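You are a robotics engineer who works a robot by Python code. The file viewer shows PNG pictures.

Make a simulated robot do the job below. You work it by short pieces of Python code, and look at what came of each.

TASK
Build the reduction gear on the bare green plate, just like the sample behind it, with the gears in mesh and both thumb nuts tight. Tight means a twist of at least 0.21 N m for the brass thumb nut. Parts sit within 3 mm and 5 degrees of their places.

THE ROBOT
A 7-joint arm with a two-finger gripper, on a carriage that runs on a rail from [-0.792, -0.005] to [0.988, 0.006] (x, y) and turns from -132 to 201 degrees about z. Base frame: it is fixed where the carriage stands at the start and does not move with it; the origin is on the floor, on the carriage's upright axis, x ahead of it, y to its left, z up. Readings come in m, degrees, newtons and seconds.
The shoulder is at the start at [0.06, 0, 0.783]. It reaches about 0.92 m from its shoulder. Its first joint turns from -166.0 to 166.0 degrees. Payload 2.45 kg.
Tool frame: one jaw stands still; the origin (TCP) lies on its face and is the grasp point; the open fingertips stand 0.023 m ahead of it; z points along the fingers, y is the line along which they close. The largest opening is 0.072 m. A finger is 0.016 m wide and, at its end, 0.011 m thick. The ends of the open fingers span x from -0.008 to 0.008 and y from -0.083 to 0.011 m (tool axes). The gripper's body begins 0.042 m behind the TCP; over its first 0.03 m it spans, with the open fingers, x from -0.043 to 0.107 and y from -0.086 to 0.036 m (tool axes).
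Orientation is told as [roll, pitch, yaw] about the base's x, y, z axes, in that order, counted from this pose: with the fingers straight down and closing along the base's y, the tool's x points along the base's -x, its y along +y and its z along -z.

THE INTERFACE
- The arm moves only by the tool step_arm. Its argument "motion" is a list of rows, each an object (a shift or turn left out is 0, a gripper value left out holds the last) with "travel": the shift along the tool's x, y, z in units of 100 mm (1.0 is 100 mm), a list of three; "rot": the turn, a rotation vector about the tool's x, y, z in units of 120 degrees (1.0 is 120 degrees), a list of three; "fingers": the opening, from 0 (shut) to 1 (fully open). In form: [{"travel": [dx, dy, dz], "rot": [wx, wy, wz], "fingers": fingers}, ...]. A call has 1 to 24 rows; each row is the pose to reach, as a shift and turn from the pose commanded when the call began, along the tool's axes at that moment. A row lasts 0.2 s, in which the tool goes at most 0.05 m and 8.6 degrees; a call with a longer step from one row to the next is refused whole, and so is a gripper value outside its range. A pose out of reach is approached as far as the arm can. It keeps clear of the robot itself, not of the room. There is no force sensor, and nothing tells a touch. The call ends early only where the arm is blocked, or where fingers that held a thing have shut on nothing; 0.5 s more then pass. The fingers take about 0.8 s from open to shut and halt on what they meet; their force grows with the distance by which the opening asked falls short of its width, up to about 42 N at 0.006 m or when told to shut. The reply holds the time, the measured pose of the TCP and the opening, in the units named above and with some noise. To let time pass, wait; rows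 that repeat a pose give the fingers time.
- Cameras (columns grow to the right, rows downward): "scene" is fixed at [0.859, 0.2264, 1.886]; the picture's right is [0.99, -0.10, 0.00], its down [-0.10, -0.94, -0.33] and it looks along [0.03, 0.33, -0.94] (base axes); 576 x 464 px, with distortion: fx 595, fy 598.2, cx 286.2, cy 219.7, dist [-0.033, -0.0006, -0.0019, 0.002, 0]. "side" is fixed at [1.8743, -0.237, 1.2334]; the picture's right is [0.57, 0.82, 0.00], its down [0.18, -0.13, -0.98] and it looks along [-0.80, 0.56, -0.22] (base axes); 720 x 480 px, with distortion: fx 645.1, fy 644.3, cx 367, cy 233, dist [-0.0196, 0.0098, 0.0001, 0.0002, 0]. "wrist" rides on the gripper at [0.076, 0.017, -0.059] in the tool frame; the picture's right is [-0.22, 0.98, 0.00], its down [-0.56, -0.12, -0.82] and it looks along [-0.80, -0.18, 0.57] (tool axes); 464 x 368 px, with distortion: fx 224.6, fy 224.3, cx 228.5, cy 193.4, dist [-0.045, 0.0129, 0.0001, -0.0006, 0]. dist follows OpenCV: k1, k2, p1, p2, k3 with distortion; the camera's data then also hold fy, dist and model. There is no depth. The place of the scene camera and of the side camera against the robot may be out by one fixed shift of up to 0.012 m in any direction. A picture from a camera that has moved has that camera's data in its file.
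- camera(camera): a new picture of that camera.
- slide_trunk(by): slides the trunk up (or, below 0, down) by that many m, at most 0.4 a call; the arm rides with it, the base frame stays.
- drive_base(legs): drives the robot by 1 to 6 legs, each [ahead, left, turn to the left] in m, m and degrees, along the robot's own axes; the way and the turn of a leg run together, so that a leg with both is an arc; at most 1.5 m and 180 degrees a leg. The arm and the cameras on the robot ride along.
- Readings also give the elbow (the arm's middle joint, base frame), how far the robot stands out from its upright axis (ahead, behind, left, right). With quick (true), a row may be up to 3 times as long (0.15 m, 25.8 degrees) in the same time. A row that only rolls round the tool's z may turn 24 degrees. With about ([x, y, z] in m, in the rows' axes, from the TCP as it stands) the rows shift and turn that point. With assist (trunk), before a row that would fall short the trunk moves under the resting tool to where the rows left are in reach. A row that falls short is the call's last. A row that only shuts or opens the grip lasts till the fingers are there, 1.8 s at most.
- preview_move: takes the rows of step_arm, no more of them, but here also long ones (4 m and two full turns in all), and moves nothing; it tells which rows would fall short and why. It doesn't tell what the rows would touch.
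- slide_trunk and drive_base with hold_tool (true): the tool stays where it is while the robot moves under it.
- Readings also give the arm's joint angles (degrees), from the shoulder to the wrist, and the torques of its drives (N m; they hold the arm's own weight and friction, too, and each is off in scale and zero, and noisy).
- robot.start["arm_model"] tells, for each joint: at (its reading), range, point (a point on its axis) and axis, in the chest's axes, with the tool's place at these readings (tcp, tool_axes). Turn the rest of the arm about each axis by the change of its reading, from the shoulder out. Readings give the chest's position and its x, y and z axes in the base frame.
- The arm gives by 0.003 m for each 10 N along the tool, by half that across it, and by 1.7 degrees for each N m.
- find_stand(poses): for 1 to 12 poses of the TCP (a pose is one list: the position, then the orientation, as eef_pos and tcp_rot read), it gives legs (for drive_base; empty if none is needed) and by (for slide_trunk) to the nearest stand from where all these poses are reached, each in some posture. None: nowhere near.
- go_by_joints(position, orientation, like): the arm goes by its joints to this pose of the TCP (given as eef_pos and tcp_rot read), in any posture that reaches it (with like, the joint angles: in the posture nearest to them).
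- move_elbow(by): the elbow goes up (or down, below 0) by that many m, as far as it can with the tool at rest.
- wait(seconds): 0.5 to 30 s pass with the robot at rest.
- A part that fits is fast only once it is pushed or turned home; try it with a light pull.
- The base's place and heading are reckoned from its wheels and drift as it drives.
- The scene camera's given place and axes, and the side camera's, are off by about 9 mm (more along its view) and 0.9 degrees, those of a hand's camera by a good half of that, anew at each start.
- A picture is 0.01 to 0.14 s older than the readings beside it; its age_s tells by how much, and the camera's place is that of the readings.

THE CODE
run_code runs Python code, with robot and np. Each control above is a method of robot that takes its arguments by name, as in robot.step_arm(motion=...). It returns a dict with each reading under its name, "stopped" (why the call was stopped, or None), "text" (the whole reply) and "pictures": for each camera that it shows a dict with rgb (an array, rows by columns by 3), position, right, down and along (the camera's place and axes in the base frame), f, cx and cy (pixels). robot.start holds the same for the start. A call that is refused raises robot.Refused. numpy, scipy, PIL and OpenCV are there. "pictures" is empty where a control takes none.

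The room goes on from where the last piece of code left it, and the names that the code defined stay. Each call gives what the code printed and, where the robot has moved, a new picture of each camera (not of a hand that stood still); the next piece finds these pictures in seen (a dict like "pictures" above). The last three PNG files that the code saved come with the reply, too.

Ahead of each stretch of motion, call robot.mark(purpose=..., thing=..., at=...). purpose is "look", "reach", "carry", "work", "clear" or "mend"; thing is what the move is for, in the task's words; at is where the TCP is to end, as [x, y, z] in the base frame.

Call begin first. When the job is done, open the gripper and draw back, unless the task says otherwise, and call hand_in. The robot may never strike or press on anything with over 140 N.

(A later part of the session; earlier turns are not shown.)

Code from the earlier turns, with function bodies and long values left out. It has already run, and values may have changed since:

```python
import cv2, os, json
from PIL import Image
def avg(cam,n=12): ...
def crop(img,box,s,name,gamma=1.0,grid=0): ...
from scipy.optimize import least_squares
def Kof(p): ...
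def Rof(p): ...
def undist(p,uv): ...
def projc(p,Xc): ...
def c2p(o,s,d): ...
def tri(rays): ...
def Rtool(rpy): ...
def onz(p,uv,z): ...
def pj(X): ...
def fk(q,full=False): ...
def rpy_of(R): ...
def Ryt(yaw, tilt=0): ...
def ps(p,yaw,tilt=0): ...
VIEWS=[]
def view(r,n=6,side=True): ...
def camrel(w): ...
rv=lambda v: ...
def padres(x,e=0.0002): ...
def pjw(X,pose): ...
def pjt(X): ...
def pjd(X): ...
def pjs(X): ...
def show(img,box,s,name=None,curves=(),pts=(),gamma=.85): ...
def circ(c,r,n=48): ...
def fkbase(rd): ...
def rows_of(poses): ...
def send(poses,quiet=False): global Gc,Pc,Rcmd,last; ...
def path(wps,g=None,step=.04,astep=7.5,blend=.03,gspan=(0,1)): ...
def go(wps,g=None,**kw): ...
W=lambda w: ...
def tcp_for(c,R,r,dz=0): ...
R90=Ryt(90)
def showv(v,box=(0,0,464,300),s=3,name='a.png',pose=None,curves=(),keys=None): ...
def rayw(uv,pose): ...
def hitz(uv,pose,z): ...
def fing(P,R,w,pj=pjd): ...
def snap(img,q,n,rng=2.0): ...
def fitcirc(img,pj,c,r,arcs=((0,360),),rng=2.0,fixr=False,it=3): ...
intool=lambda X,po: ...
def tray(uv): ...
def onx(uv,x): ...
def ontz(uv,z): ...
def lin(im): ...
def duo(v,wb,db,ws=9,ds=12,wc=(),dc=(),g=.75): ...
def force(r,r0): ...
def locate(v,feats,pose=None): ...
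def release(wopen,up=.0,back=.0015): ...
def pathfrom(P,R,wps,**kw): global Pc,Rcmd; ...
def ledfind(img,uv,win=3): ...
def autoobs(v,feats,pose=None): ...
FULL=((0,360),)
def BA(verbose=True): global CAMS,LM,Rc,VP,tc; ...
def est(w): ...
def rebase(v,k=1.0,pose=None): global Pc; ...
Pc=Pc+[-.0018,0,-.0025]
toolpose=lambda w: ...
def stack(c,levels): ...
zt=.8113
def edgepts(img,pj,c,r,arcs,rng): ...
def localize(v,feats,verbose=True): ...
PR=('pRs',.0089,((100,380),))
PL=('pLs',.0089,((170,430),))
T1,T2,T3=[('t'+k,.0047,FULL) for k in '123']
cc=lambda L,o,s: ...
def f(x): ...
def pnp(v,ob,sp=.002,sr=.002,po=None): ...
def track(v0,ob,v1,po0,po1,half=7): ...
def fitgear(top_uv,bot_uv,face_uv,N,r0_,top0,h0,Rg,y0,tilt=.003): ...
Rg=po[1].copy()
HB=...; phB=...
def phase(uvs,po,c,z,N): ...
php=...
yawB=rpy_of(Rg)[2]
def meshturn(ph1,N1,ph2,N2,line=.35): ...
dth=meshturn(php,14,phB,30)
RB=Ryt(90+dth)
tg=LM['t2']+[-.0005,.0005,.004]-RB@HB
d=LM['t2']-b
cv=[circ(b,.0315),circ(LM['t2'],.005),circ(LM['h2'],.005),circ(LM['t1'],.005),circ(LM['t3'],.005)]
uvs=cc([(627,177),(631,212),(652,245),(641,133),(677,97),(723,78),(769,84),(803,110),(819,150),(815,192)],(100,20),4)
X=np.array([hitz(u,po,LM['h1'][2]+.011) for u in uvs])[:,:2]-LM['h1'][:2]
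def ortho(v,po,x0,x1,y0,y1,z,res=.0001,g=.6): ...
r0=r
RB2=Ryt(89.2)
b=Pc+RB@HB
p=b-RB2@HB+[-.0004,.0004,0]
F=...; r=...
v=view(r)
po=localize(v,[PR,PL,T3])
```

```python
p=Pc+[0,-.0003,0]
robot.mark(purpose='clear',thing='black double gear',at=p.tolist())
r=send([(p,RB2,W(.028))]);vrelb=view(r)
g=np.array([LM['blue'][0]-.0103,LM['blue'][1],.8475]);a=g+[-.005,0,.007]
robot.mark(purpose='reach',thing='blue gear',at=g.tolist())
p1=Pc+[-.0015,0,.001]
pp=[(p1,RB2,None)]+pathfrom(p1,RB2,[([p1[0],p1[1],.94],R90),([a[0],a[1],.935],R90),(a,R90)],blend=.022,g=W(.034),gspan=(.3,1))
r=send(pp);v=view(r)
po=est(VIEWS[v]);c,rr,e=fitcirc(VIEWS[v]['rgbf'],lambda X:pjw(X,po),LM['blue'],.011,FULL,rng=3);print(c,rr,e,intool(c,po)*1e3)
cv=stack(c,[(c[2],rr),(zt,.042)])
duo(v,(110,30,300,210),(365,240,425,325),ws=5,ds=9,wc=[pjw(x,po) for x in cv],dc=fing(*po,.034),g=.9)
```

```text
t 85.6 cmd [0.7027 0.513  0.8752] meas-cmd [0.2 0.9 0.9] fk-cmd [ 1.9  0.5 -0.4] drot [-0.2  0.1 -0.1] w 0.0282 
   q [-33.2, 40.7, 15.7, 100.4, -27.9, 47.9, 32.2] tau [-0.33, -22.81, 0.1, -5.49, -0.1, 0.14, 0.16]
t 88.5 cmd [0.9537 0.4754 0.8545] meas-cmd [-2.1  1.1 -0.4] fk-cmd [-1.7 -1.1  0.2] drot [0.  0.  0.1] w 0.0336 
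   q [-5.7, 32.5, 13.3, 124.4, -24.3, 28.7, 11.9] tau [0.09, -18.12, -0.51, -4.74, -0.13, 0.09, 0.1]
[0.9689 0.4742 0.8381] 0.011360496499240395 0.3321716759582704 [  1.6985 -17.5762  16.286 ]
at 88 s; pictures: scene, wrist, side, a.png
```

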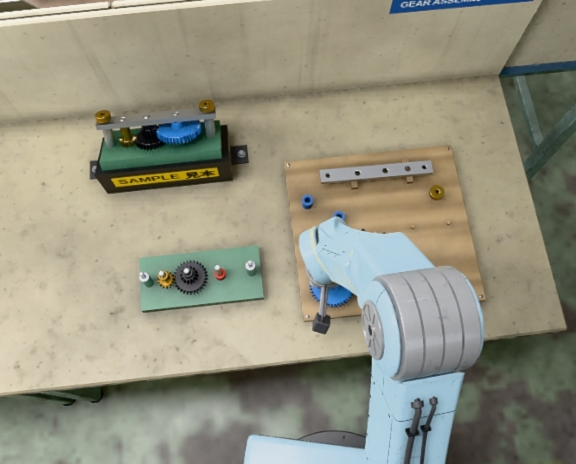

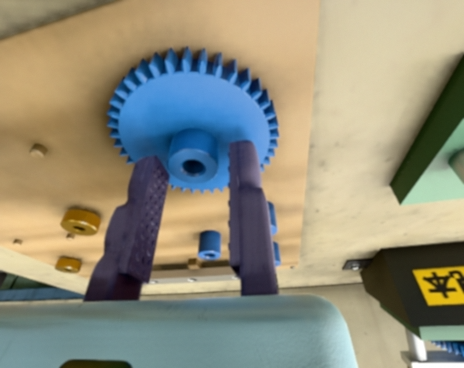

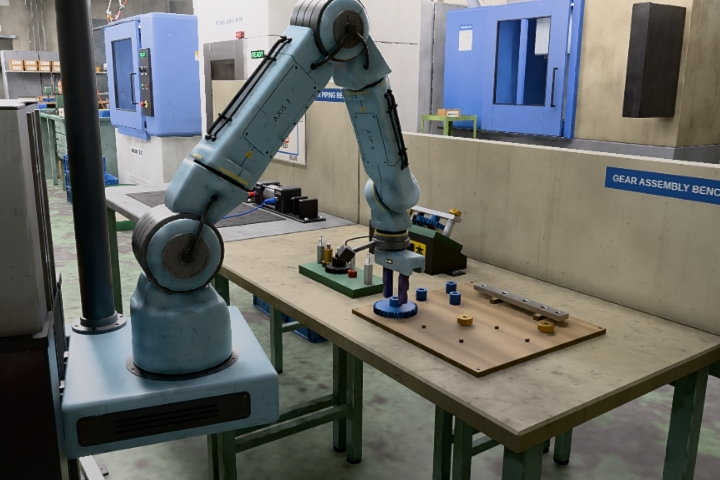

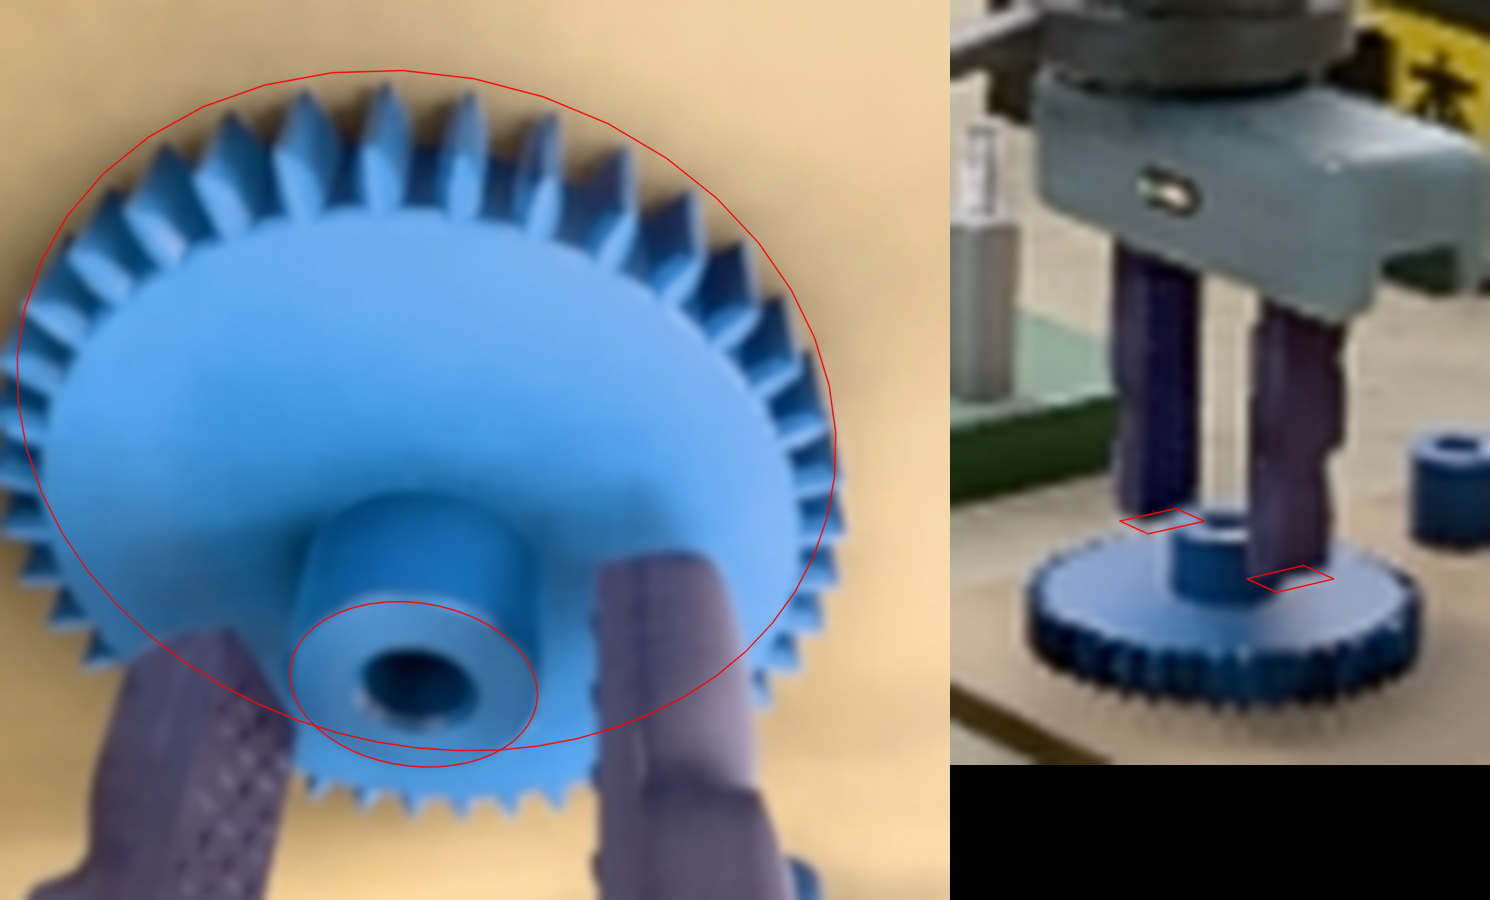

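```python
tg=Pc+[.0060,-.001,-.0072]
r=send([((Pc+tg)/2-[0,0,.001],R90,None),(tg,R90,None),(tg,R90,0)]);v=view(r);vg=v
po=est(VIEWS[v]);print(po[0],'model top in tool',intool(c,po)*1e3)
A=show(VIEWS[v]['rgb'],(110,40,310,210),6,'a.png',gamma=1)
pb=localize(vrelb,[PR,PL,T3])
Image.fromarray(np.hstack([ortho(vrelb,pb,.6816,.7416,.4837,.5337,LM['h1'][2]+z,g=.45) for z in (.011,.030)])).save('b.png')
```

```text
t 90.0 cmd [0.9597 0.4744 0.8473] meas-cmd [-0.2  0.3  1.2] fk-cmd [ 0.2 -0.7 -0.2] drot [0.  0.  0.1] w 0.0226 
   q [-5.1, 33.4, 12.7, 124.7, -24.5, 27.3, 11.8] tau [-0.24, -18.1, -0.06, -4.1, -0.05, 0.19, 0.03]
[0.9594 0.4753 0.8469] model top in tool [ 1.0491 -9.496   8.8275]
  loc ['pRs', 'pLs', 't3'] shift [-0.32  0.25 -0.06] res [-0.3 -0.7 -0.   0.1  0.4  0.3]
at 90 s; pictures: scene, wrist, side, a.png, b.png
```

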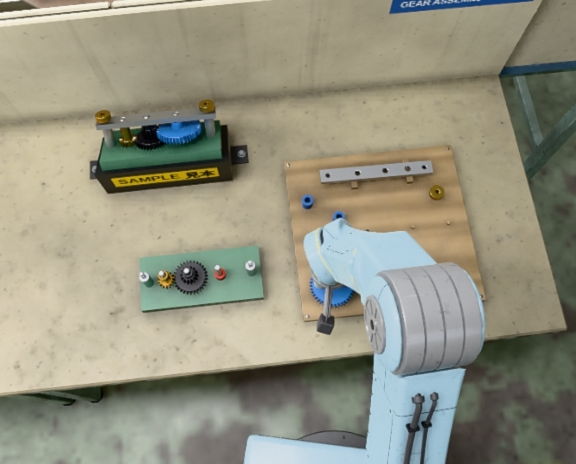

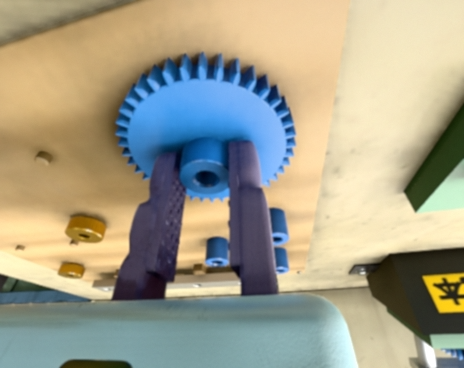

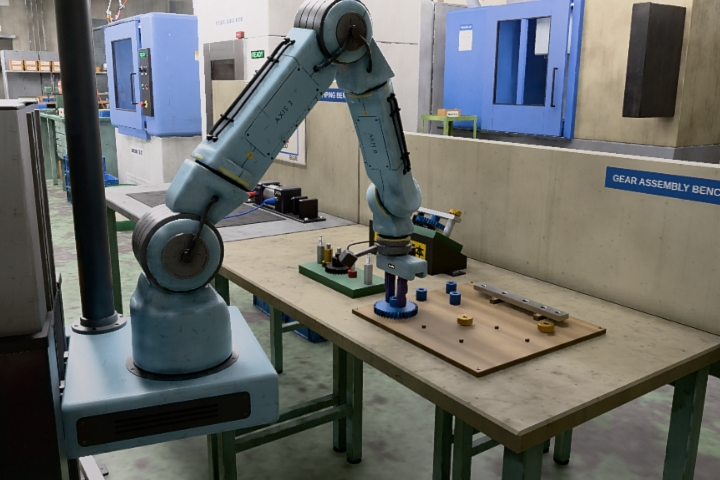

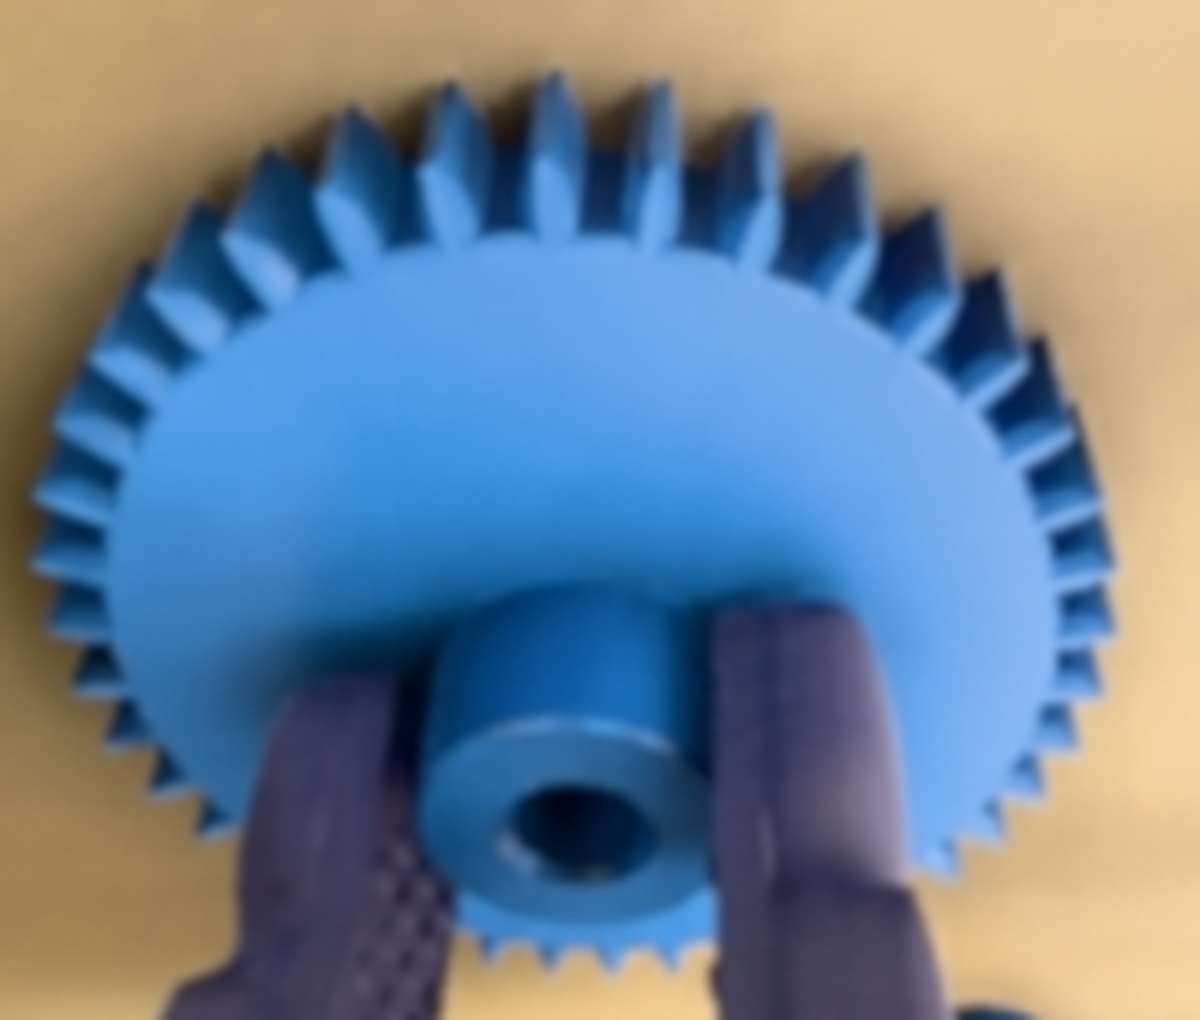

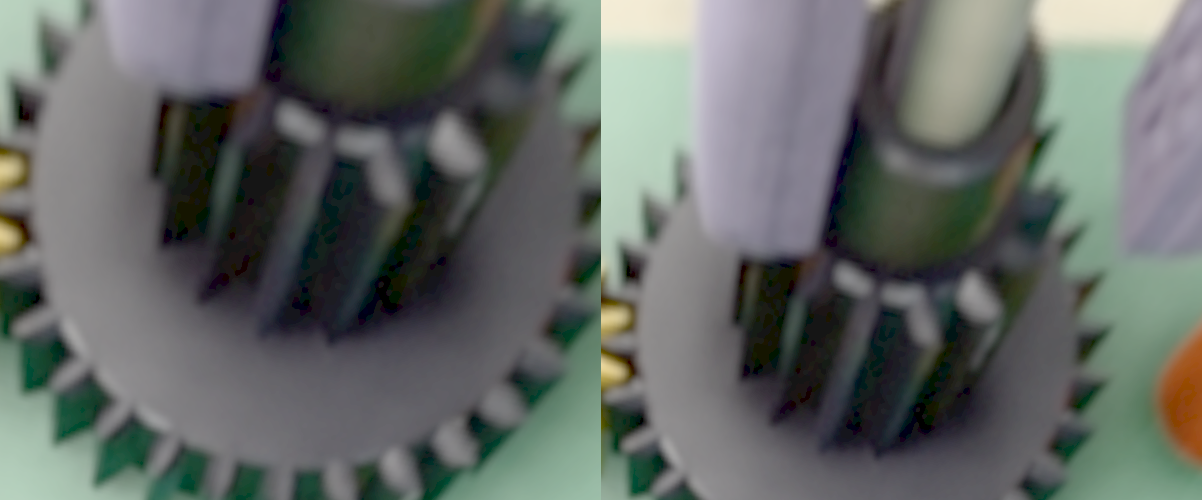

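```python
Rg=po[1].copy();o_=(110,40)
HL,phL,topL=fitgear(cc((579,829),o_,6),cc([(140,262),(198,198),(270,144),(353,102),(452,78),(556,69),(663,79),(766,106),(859,151),(938,205),(1000,267),(1046,337)],o_,6),cc([(34,496),(33,568),(47,634),(73,696),(106,750),(149,798),(196,837),(490,966),(551,972),(613,973),(675,968),(958,880),(1003,841),(1043,799),(1077,749),(1101,694),(1115,633),(1115,570)],o_,6),40,.0418,np.array([.0005,-.011,.0093]),.0268,Rg,-.0111)
dth=meshturn(-4.5,14,phL,40);yaw=rpy_of(Rg)[2]+dth;print('bottom in tool',HL*1e3,'turn',dth,yaw)
RL=Ryt(yaw)
tg=LM['t3']+[0,0,.020]-RL@HL
robot.mark(purpose='carry',thing='blue gear',at=(LM['h3']+[0,0,.014]-RL@HL).tolist())
pp=path([(Pc+[0,0,.105],R90),([tg[0],tg[1],.955],RL),(tg,RL)],blend=.025)
r=send(pp);v=view(r);r0=r
po=localize(v,[PL,T1,T2]);print('needed',(LM['t3']-(po[0]+po[1]@HL))*1e3)
A=showv(v,(0,0,464,220),3,'b.png',pose=po,keys=['t1','t2','t3','pLs','pRs','pLt','pRt','FR','BR','BL','c1','c2','c3'],curves=[pjt(circ(HL,.0418)),pjt(circ(topL,.0118))])
```

```text
[  0.4952 -10.9913   9.9783  26.28    41.7134  11.8619] [-4.1882 -0.0641 -0.2616] rms 0.7507716613738838 [ -6.  -7.  -8.  -9. -10. -11. -12. -13. -14. -15. -16. -17.] [ -4.  -3.  -2.  -1.   0.   1.   2.   7.   8.   9.  10.  15.  16.  17.  18.  19.  20. -19.]
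bottom in tool [  0.52   -11.1497  36.2578] turn 1.7357353439998322 91.83161161647887
t 92.5 cmd [0.7552 0.5144 0.9301] meas-cmd [ 0.6  0.4 -0.5] fk-cmd [ 0.2 -1.6 -1.6] drot [ 0.2   0.01 -0.13] w 0.0226 
   q [-25.0, 33.3, 19.7, 104.1, -29.2, 52.4, 24.1] tau [0.2, -20.54, 0.33, -6.32, -0.06, 0.05, 0.07]
  reject t1 0.004461293830591046 0.7081036933421782
  loc ['t2'] shift [-0.79  0.13  0.27] res [0.1 0. ]
needed [  1.2117  -0.2992 -18.6524]
{'t1': (1195, 258), 't2': (929, 300), 't3': (626, 350), 'pLs': (1374, 192), 'pRs': (361, 367), 'pRt': (331, 438), 'FR': (205, 40), 'BR': (444, 418), 'BL': (1230, 295), 'c1': (140, 482), 'c2': (108, 572), 'c3': (298, 611)}
at 92 s; pictures: scene, wrist, side, b.png
```

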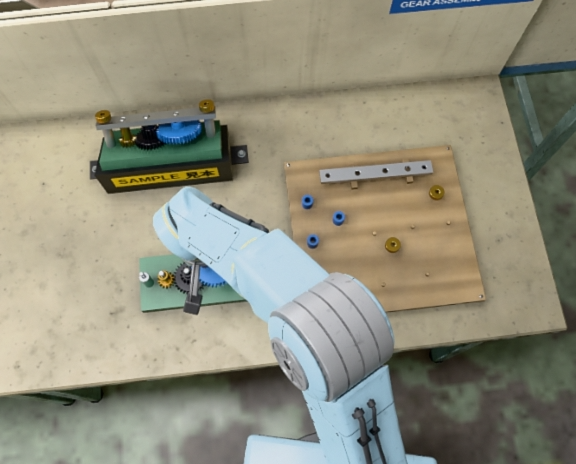

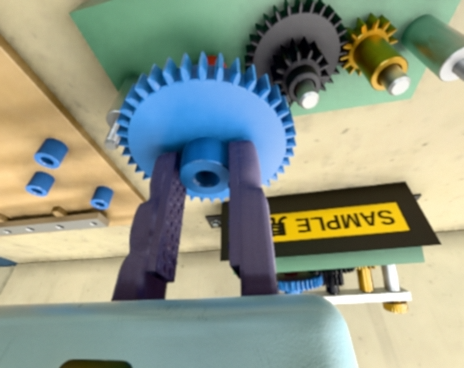

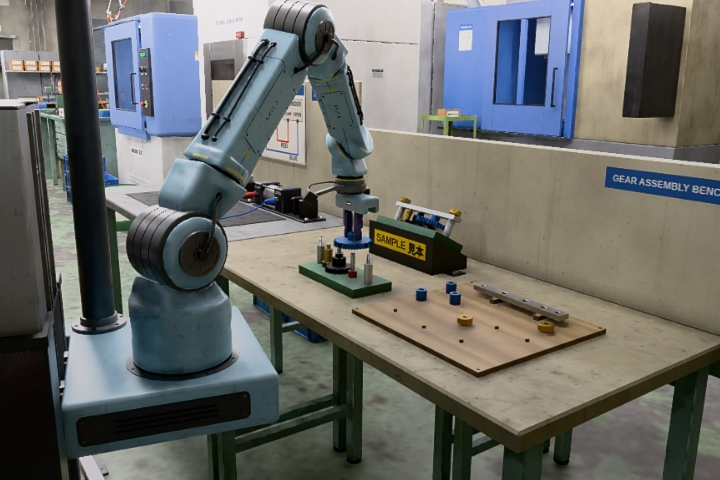

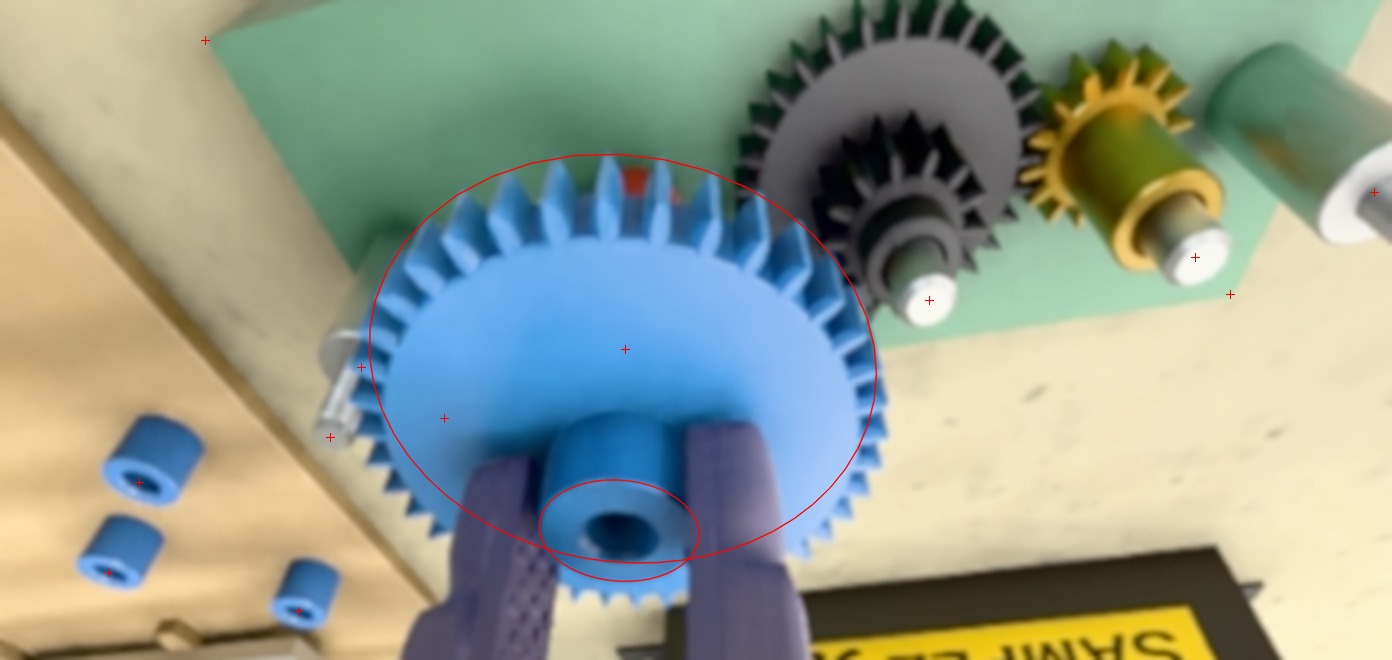

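```python
vq=v
obq=c2p((0,0),3,dict(FR=(209,38),c1=(141,482),c2=(109,572),c3=(299,611),pRt=(333,435),t2=(929,300),t1=(1198,257)))
pq=pnp(v,obq,.0007,.0015);d=LM['t3']-(pq[0]+pq[1]@HL);print(d*1e3)
r=go([(Pc+[d[0],d[1],d[2]+.0032],RL)],step=.008);v=view(r);r0=r
pe=est(VIEWS[v]);p1=(pe[0]+pq[0]-est(VIEWS[vq])[0],pe[1])
ob=track(vq,obq,v,pq,p1);po=pnp(v,ob,.0007,.0015,p1);b=po[0]+po[1]@HL;d=LM['t3']-b;print('needed',d*1e3)
cv=[circ(b,.0417),circ(LM['t3'],.005),circ(LM['h3'],.01),circ(LM['t1'],.005),circ(LM['t2'],.005),circ(LM['pRs'],.009)]
duo(v,(20,20,420,200),(320,215,385,290),ws=2,ds=10,wc=[pjw(x,po) for x in cv],dc=[pjd(x) for x in cv[:3]])
Image.fromarray(ortho(vq,pq,.6816,.7416,.4837,.5437,LM['h1'][2]+.030,g=.45)).save('b.png')
```

```text
pnp shift [-0.35  0.22  0.5 ] [-0.06 -0.01  0.03] +- [0.15 0.14 0.15] res [-0.2  0.3  0.1 -0.3 -0.  -0.3  0.  -0.1 -0.   0.4  0.8 -0.3 -0.2  0. ]
[  0.7601  -0.3524 -18.8857]
t 93.5 cmd [0.7559 0.5141 0.9144] meas-cmd [-0.4  0.  -0.4] fk-cmd [-0.7 -1.8 -0. ] drot [ 0.2   0.01 -0.13] w 0.0226 
   q [-25.4, 34.5, 19.2, 104.9, -29.2, 50.0, 25.3] tau [-0.76, -21.27, 0.35, -6.02, 0.01, 0.05, 0.09]
   FR 0.99 [ 1. -2.];   c1 0.99 [ 0.25 -1.25];   c2 0.99 [ 0.5 -1. ];   c3 0.98 [ 0.5 -1. ];   pRt 0.38 [-4.  -3.5];   t2 0.98 [ 1. -2.];   t1 0.99 [ 0.75 -1.75];
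  pnp shift [0.43 0.48 0.76] [-0.02 -0.06  0.02] +- [0.18 0.15 0.15] res [-0.4  0.6  0.3 -0.2 -0.2 -0.3 -0.2  0.1  0.7 -0.1 -0.2 -0. ]
needed [ 0.2837 -0.2315 -4.9792]
at 93 s; pictures: scene, wrist, side, a.png, b.png
```

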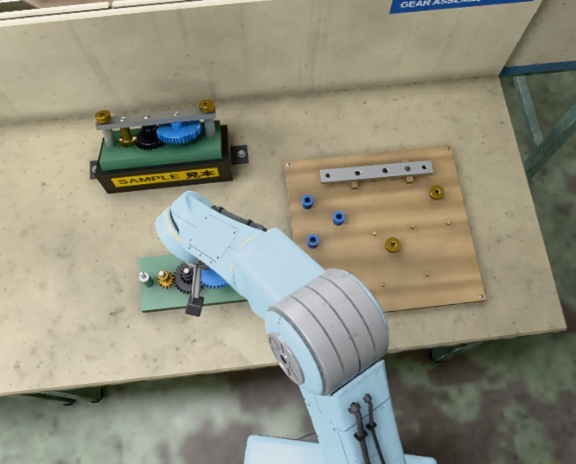

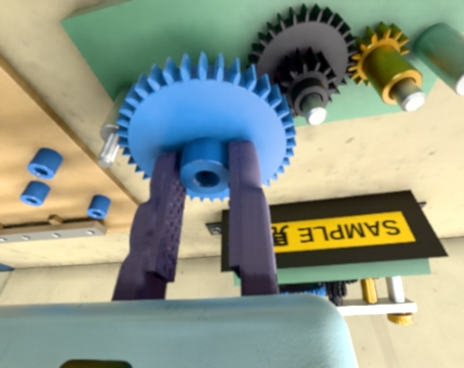

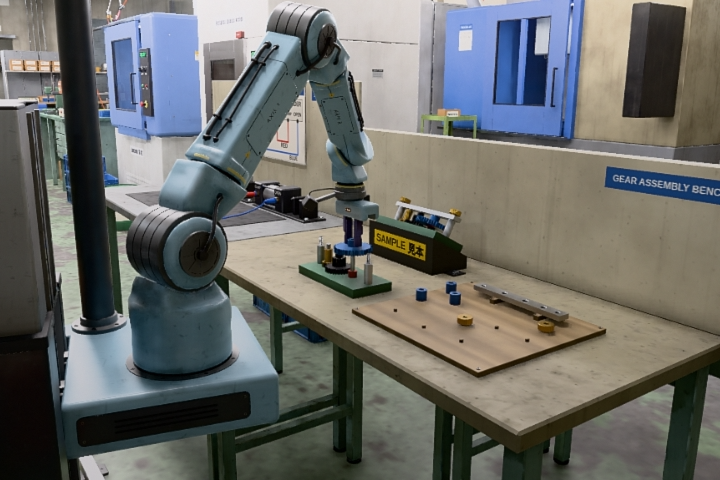

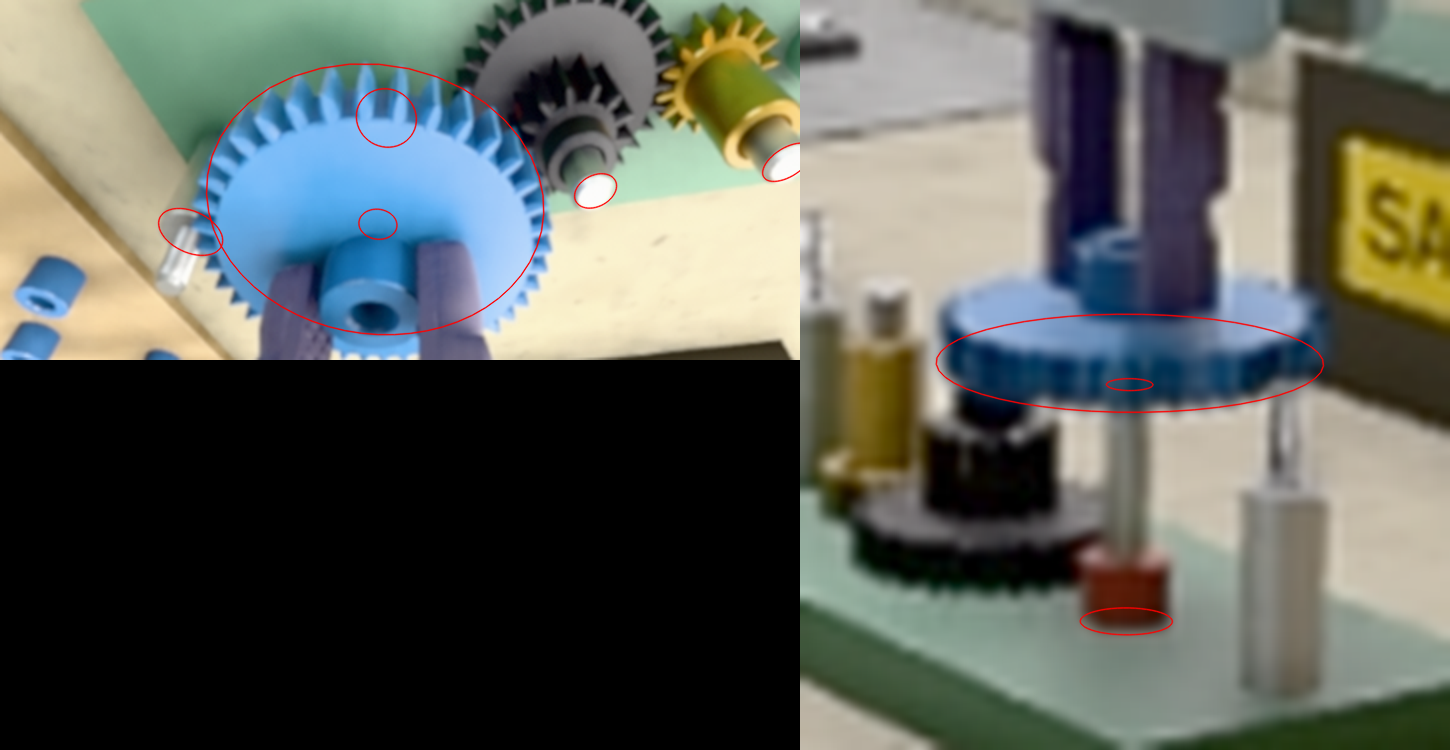

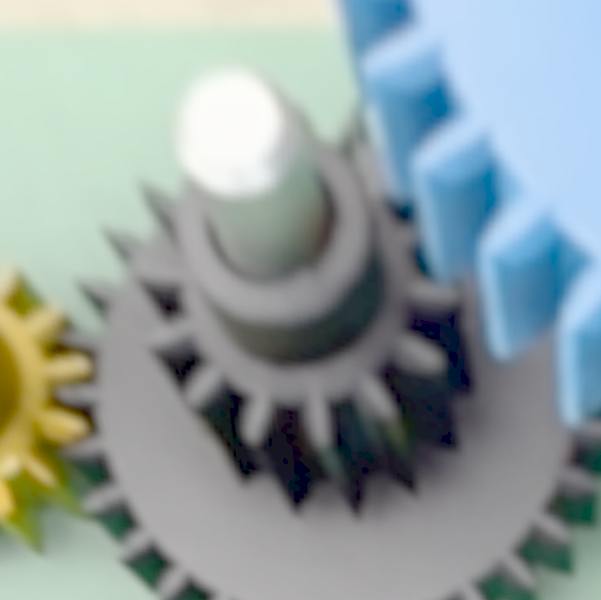

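```python
p=Pc+[.0001,-.0005,0];zend=LM['h3'][2]+.014+.0363-.0006
r=go([(p-[0,0,.012],RL)],step=.005);F=force(r,r0)
if F[2]<4:
    r=go([([p[0],p[1],zend+.011],RL)],step=.008);F=force(r,r0)
    if F[2]<4:
        r=go([([p[0],p[1],zend],RL)],step=.007);F=force(r,r0)
v=view(r);po=est(VIEWS[v]);print(po[0]+po[1]@HL-LM['h3'])
duo(v,(90,30,400,230),(310,225,385,290),ws=3,ds=8)
```

```text
t 94.5 cmd [0.756  0.5136 0.9024] meas-cmd [-0.8  0.9  0.3] fk-cmd [ 0.7 -1.3 -0.4] drot [ 0.2   0.01 -0.13] w 0.0226 
   q [-25.6, 35.6, 18.7, 105.5, -29.2, 48.1, 26.2] tau [-0.28, -21.42, 0.49, -5.88, -0.08, 0.12, 0.12]
   F on tool [-0.6  0.2 -0.4] dtau7 0.03
t 95.7 cmd [0.756  0.5136 0.8813] meas-cmd [ 0.5 -0.4  0.1] fk-cmd [ 1.2 -1.4  1. ] drot [ 0.3   0.01 -0.13] w 0.0226 
   q [-26.1, 37.4, 17.9, 106.4, -29.2, 44.7, 28.0] tau [1.04, -21.16, -0.33, -4.26, -0.15, 0.47, 0.0]
   F on tool [-3.4  1.6 -0.2] dtau7 -0.09
t 96.6 cmd [0.756  0.5136 0.8703] meas-cmd [-1.  -0.8  3.4] fk-cmd [ 0.4 -1.8  2.1] drot [ 0.4   0.01 -0.23] w 0.0226 
   q [-26.6, 38.4, 17.4, 106.6, -29.3, 43.4, 28.9] tau [-0.06, -18.71, -0.47, -4.52, -0.21, 0.31, 0.09]
   F on tool [-1.7  0.4  4.9] dtau7 0.00
[ 0.0006 -0.0005  0.0153]
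at 97 s; pictures: scene, wrist, side, a.png
```

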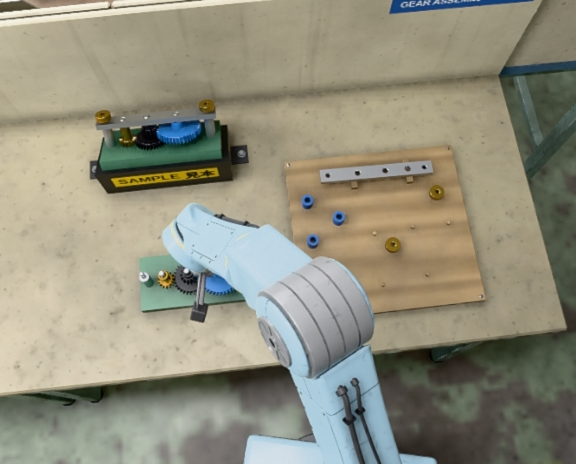

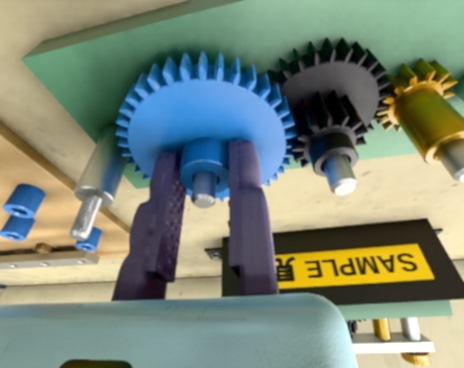

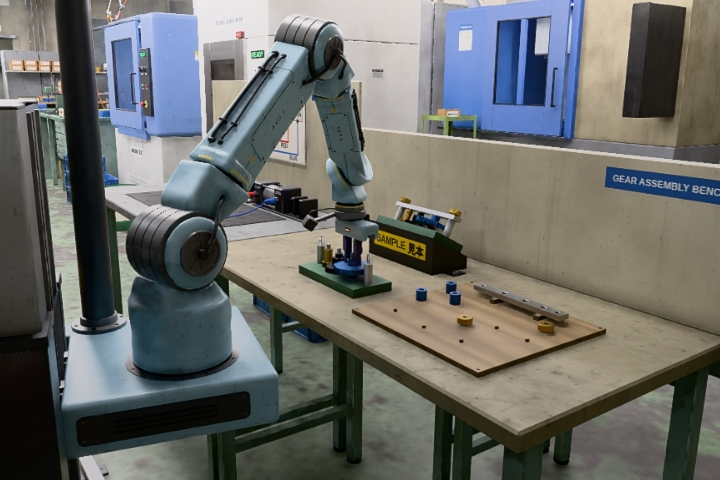

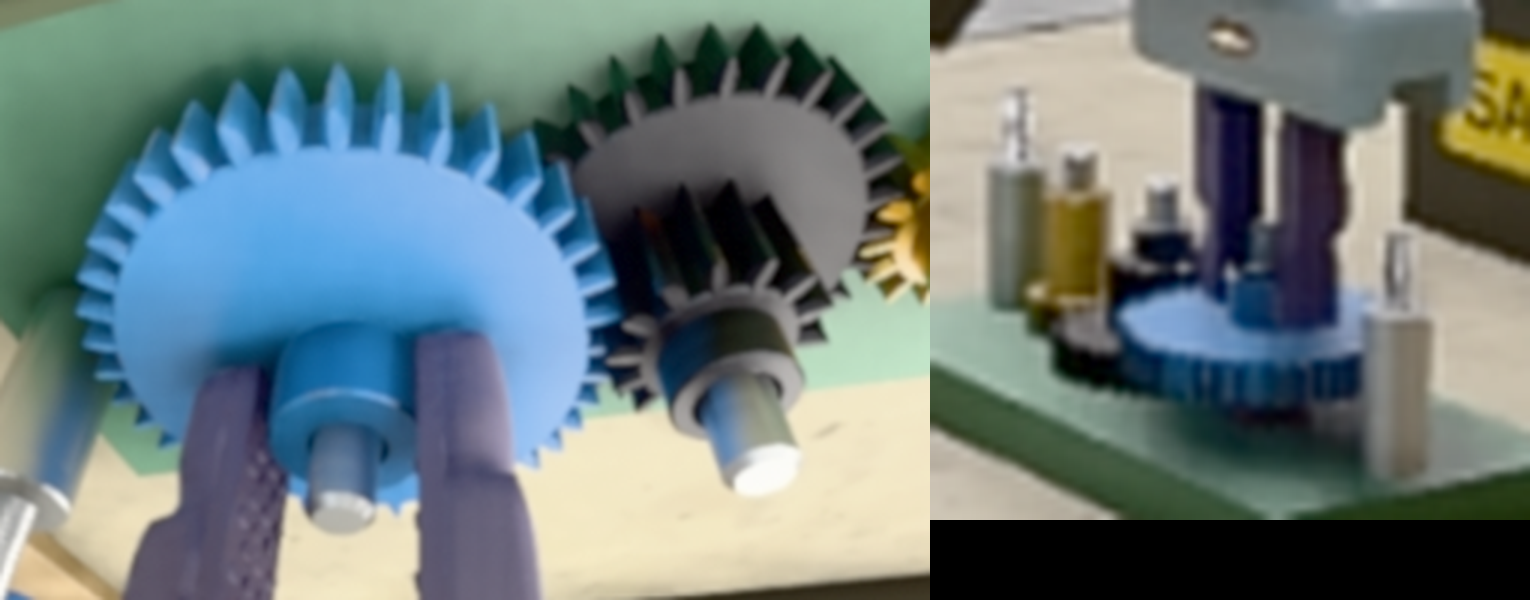

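```python
p=Pc+[0,0,.001]
robot.mark(purpose='clear',thing='blue gear',at=p.tolist())
r=send([(p,RL,W(.033))]);vrell=view(r)
bm=(LM['b1']+LM['b5'])/2;u=LM['b5']-LM['b1'];byaw=np.degrees(np.arctan2(u[1],u[0]));print(bm,byaw)
R0b=Ryt(byaw)
g=np.r_[(bm+R0b@[0,.012,0])[:2],.841];a=g+[0,.008,.021]
robot.mark(purpose='reach',thing='top bar',at=g.tolist())
p1=Pc+[-.0015,0,.001]
pp=[(p1,RL,None)]+pathfrom(p1,RL,[([p1[0],p1[1],.935],RL),([a[0]-.01,a[1]-.005,.915],Ryt(byaw+4)),(a,R0b)],blend=.022,g=W(.04),gspan=(.3,1),astep=8.2)
print(len(pp),robot.preview_move(motion=rows_of(pp))['text'])
r=send(pp);v=view(r);vb0=v
A=showv(v,(0,0,464,280),3,'b.png',keys=['b1','b2','b3','b4','b5','nut2','tBR','peg2','peg5'])
```

```text
t 97.3 cmd [0.756  0.5136 0.8713] meas-cmd [ 0.4 -1.9 -0.9] fk-cmd [ 0.5 -2.4 -0.4] drot [-0.2   0.09 -0.23] w 0.0328 
   q [-26.4, 38.7, 17.6, 106.4, -29.1, 43.9, 28.4] tau [0.0, -20.75, 0.12, -5.01, -0.08, 0.19, 0.12]
[1.084  0.6862 0.8309] -0.8769425040317287
16 every row is in reach
t 101.5 cmd [1.0842 0.7062 0.862 ] meas-cmd [-2.3  0.4 -1.7] fk-cmd [-1.8 -1.4 -1.9] drot [0.   0.2  0.08] w 0.04 
   q [-5.7, 56.3, -4.4, 66.9, -13.7, 66.8, 60.2] tau [-0.42, -28.04, -2.39, -7.14, 0.02, 0.21, 0.11]
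{'b2': (485, 272), 'b3': (611, 534), 'b4': (667, 646), 'b5': (694, 703), 'nut2': (549, 726), 'tBR': (847, 713), 'peg2': (409, 727), 'peg5': (272, 631)}
at 102 s; pictures: scene, wrist, side, b.png
```

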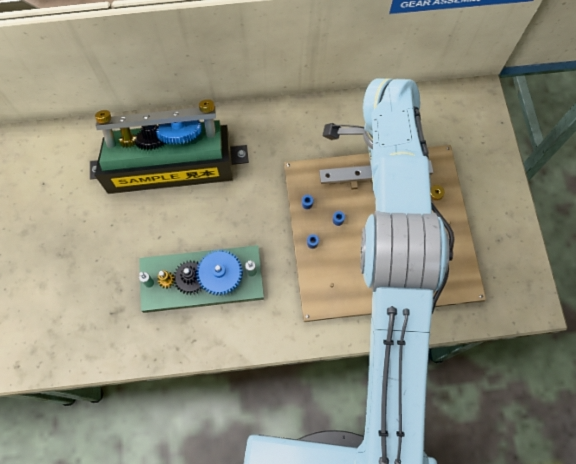

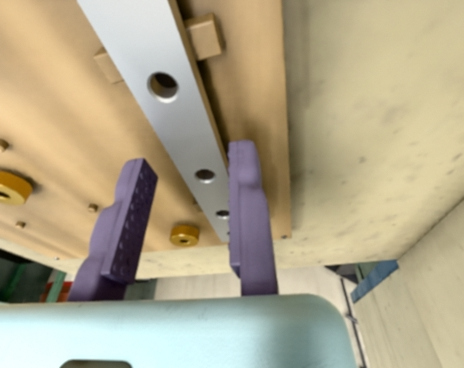

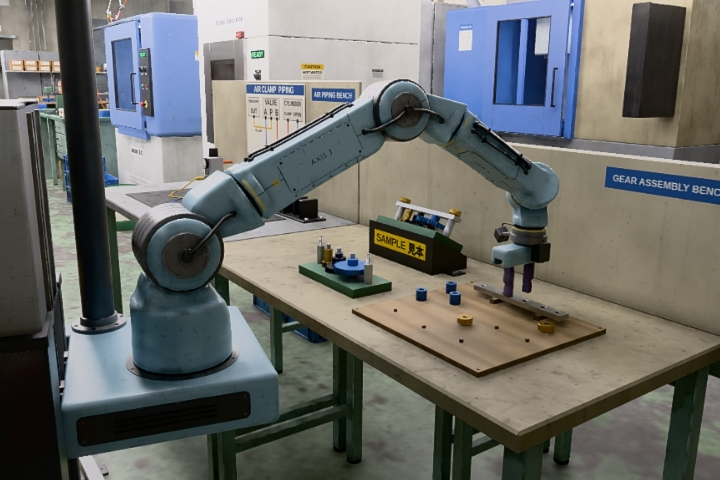

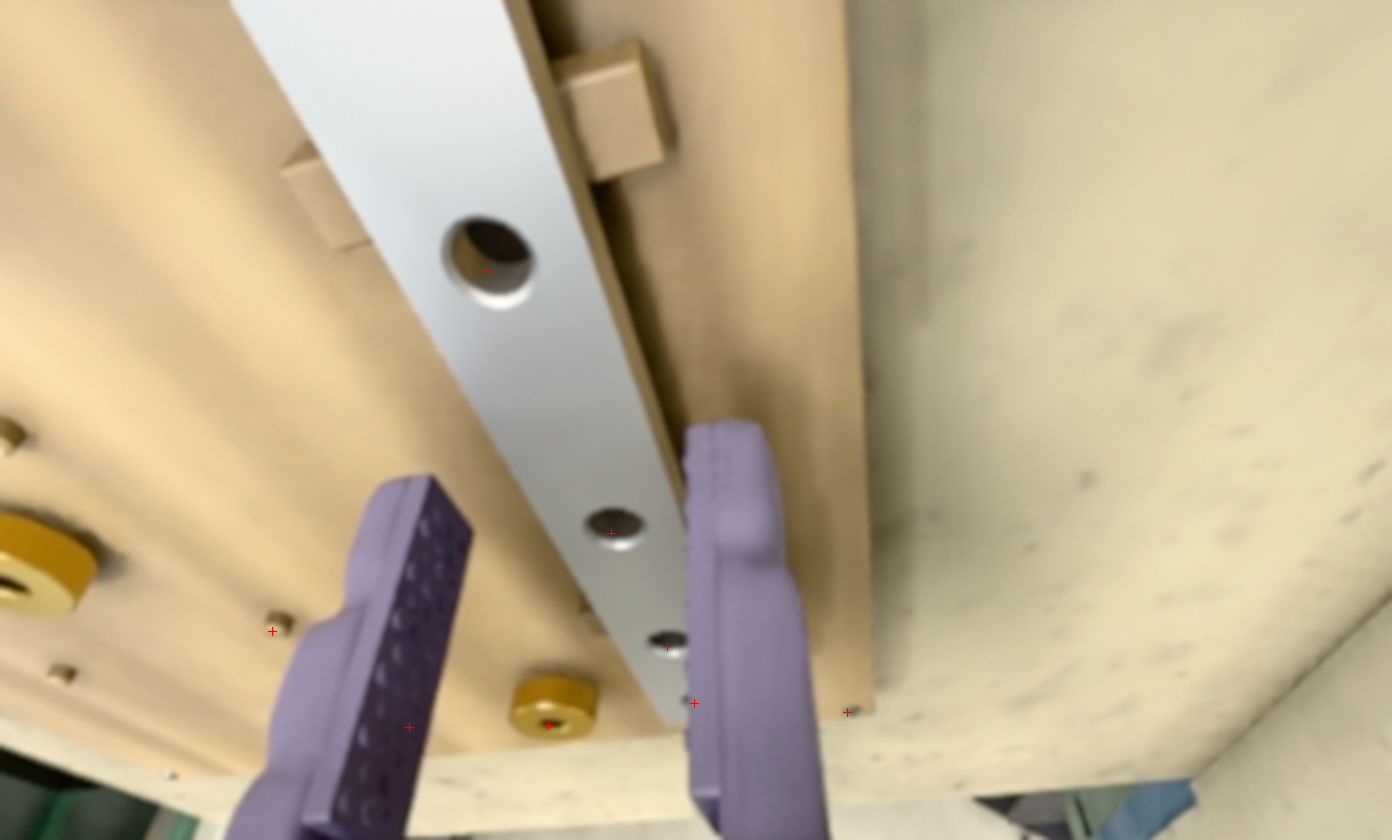

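```python
SB=np.array([np.linalg.norm(LM[k][:2]-LM['pRs'][:2]) for k in ('pRs','h3','h2','h1','pLs')]);SB=SB[-1]/2-SB;print(SB*1e3) # hole places along the bar, + toward the camera
def fitbar(v,x0,sz=.001,smax=.052,holes=(1,2),rmin=-.005,lmin=-.1,stilt=.002):
    """x: centre (tool), yaw, half width, hole radius, pitch, roll"""
    img=VIEWS[v]['rgbf'];sl=np.r_[np.linspace(lmin,smax,40)];sr=np.linspace(rmin,smax,20);th=np.radians(np.arange(0,360,10.))
    def pts(x,dt=0):
        L=[np.c_[sl+dt,-x[4]+0*sl,0*sl],np.c_[sr+dt,x[4]+0*sr,0*sr]]+[np.c_[SB[h]+x[5]*np.cos(th+dt*100),x[5]*np.sin(th+dt*100),0*th] for h in holes]
        return pjt(x[:3]+np.vstack(L)@rv([x[7],x[6],x[3]]).T)
    x=x0.copy()
    for it in range(4):
        q=pts(x);t=pts(x,1e-4)-q;n=np.c_[t[:,1],-t[:,0]];n/=np.linalg.norm(n,axis=1)[:,None]
        e,w=snap(img,q,n,2.5 if it<1 else 1.2);w=np.sqrt(np.minimum(w/np.median(w[w>0]),1))*(q[:,1]>3)
        s=least_squares(lambda x:np.r_[((pts(x)-e)*n).sum(1)*w/.4,(x[2]-x0[2])/sz,x[6:]/stilt],x,x_scale=.001,loss='soft_l1',f_scale=.7);x=s.x
    print('centre',x[:3]*1e3,'yaw',np.degrees(x[3]),'hw,r',x[4:6]*1e3,'tilt',np.degrees(x[6:]),np.sqrt(np.mean(s.fun**2)));return x,pts(x)
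po=est(VIEWS[v]);zb=po[0][2]-.831
for uv in [(232,0),(665,724),(503,0),(683,505),(488,262),(615,529),(668,643)]: print(ontz(cc(uv,(0,0),3),zb)*1e3)
h=ontz(cc((488,262),(0,0),3),zb)
x,q=fitbar(v,np.array([h[0]-SB[1],h[1],zb,0,.012,.0055,0,0]))
```

```text
[ 95.15    36.7302 -17.7715 -62.1313 -95.15  ]
[ 65.4214 -31.3528  28.8061]
[-110.455   -32.0034   28.8061]
[59.4636 -5.8237 28.8061]
[-15.4767  -4.9814  28.8061]
[ 35.1589 -19.0017  28.8061]
[-19.2979 -19.112   28.8061]
[-63.3875 -19.5328  28.8061]
centre [ -1.4634 -19.3155  29.7475] yaw 0.2468559154284827 hw,r [13.1015  5.2299] tilt [0.0295 0.015 ] 1.0127973254302973
at 102 s; pictures: none, as the robot has not moved
```

```python
R0c=Ryt(byaw-.2);tg=Pc+[0,-.0063,0];tg[2]=.8415
r=send(path([(tg+[0,.0015,0],R0c)],step=.012)+[(tg,R0c,None),(tg,R0c,0)]);v=view(r);vg=v
po=est(VIEWS[v]);zb=po[0][2]-.8305;print(po[0],zb)
A=show(VIEWS[v]['rgb'],(60,0,300,280),4,'a.png')
```

```text
t 103.3 cmd [1.0842 0.6999 0.8415] meas-cmd [-2.  -0.5 -0.4] fk-cmd [-1.  -2.4 -0.6] drot [ 0.1   0.2  -0.32] w 0.025 
   q [-5.6, 56.8, -4.4, 69.6, -12.3, 63.0, 61.5] tau [-0.11, -28.18, -2.14, -6.64, 0.04, 0.1, 0.04]
[1.0825 0.6991 0.8408] 0.010259188819596199
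at 103 s; pictures: scene, wrist, side, a.png
```

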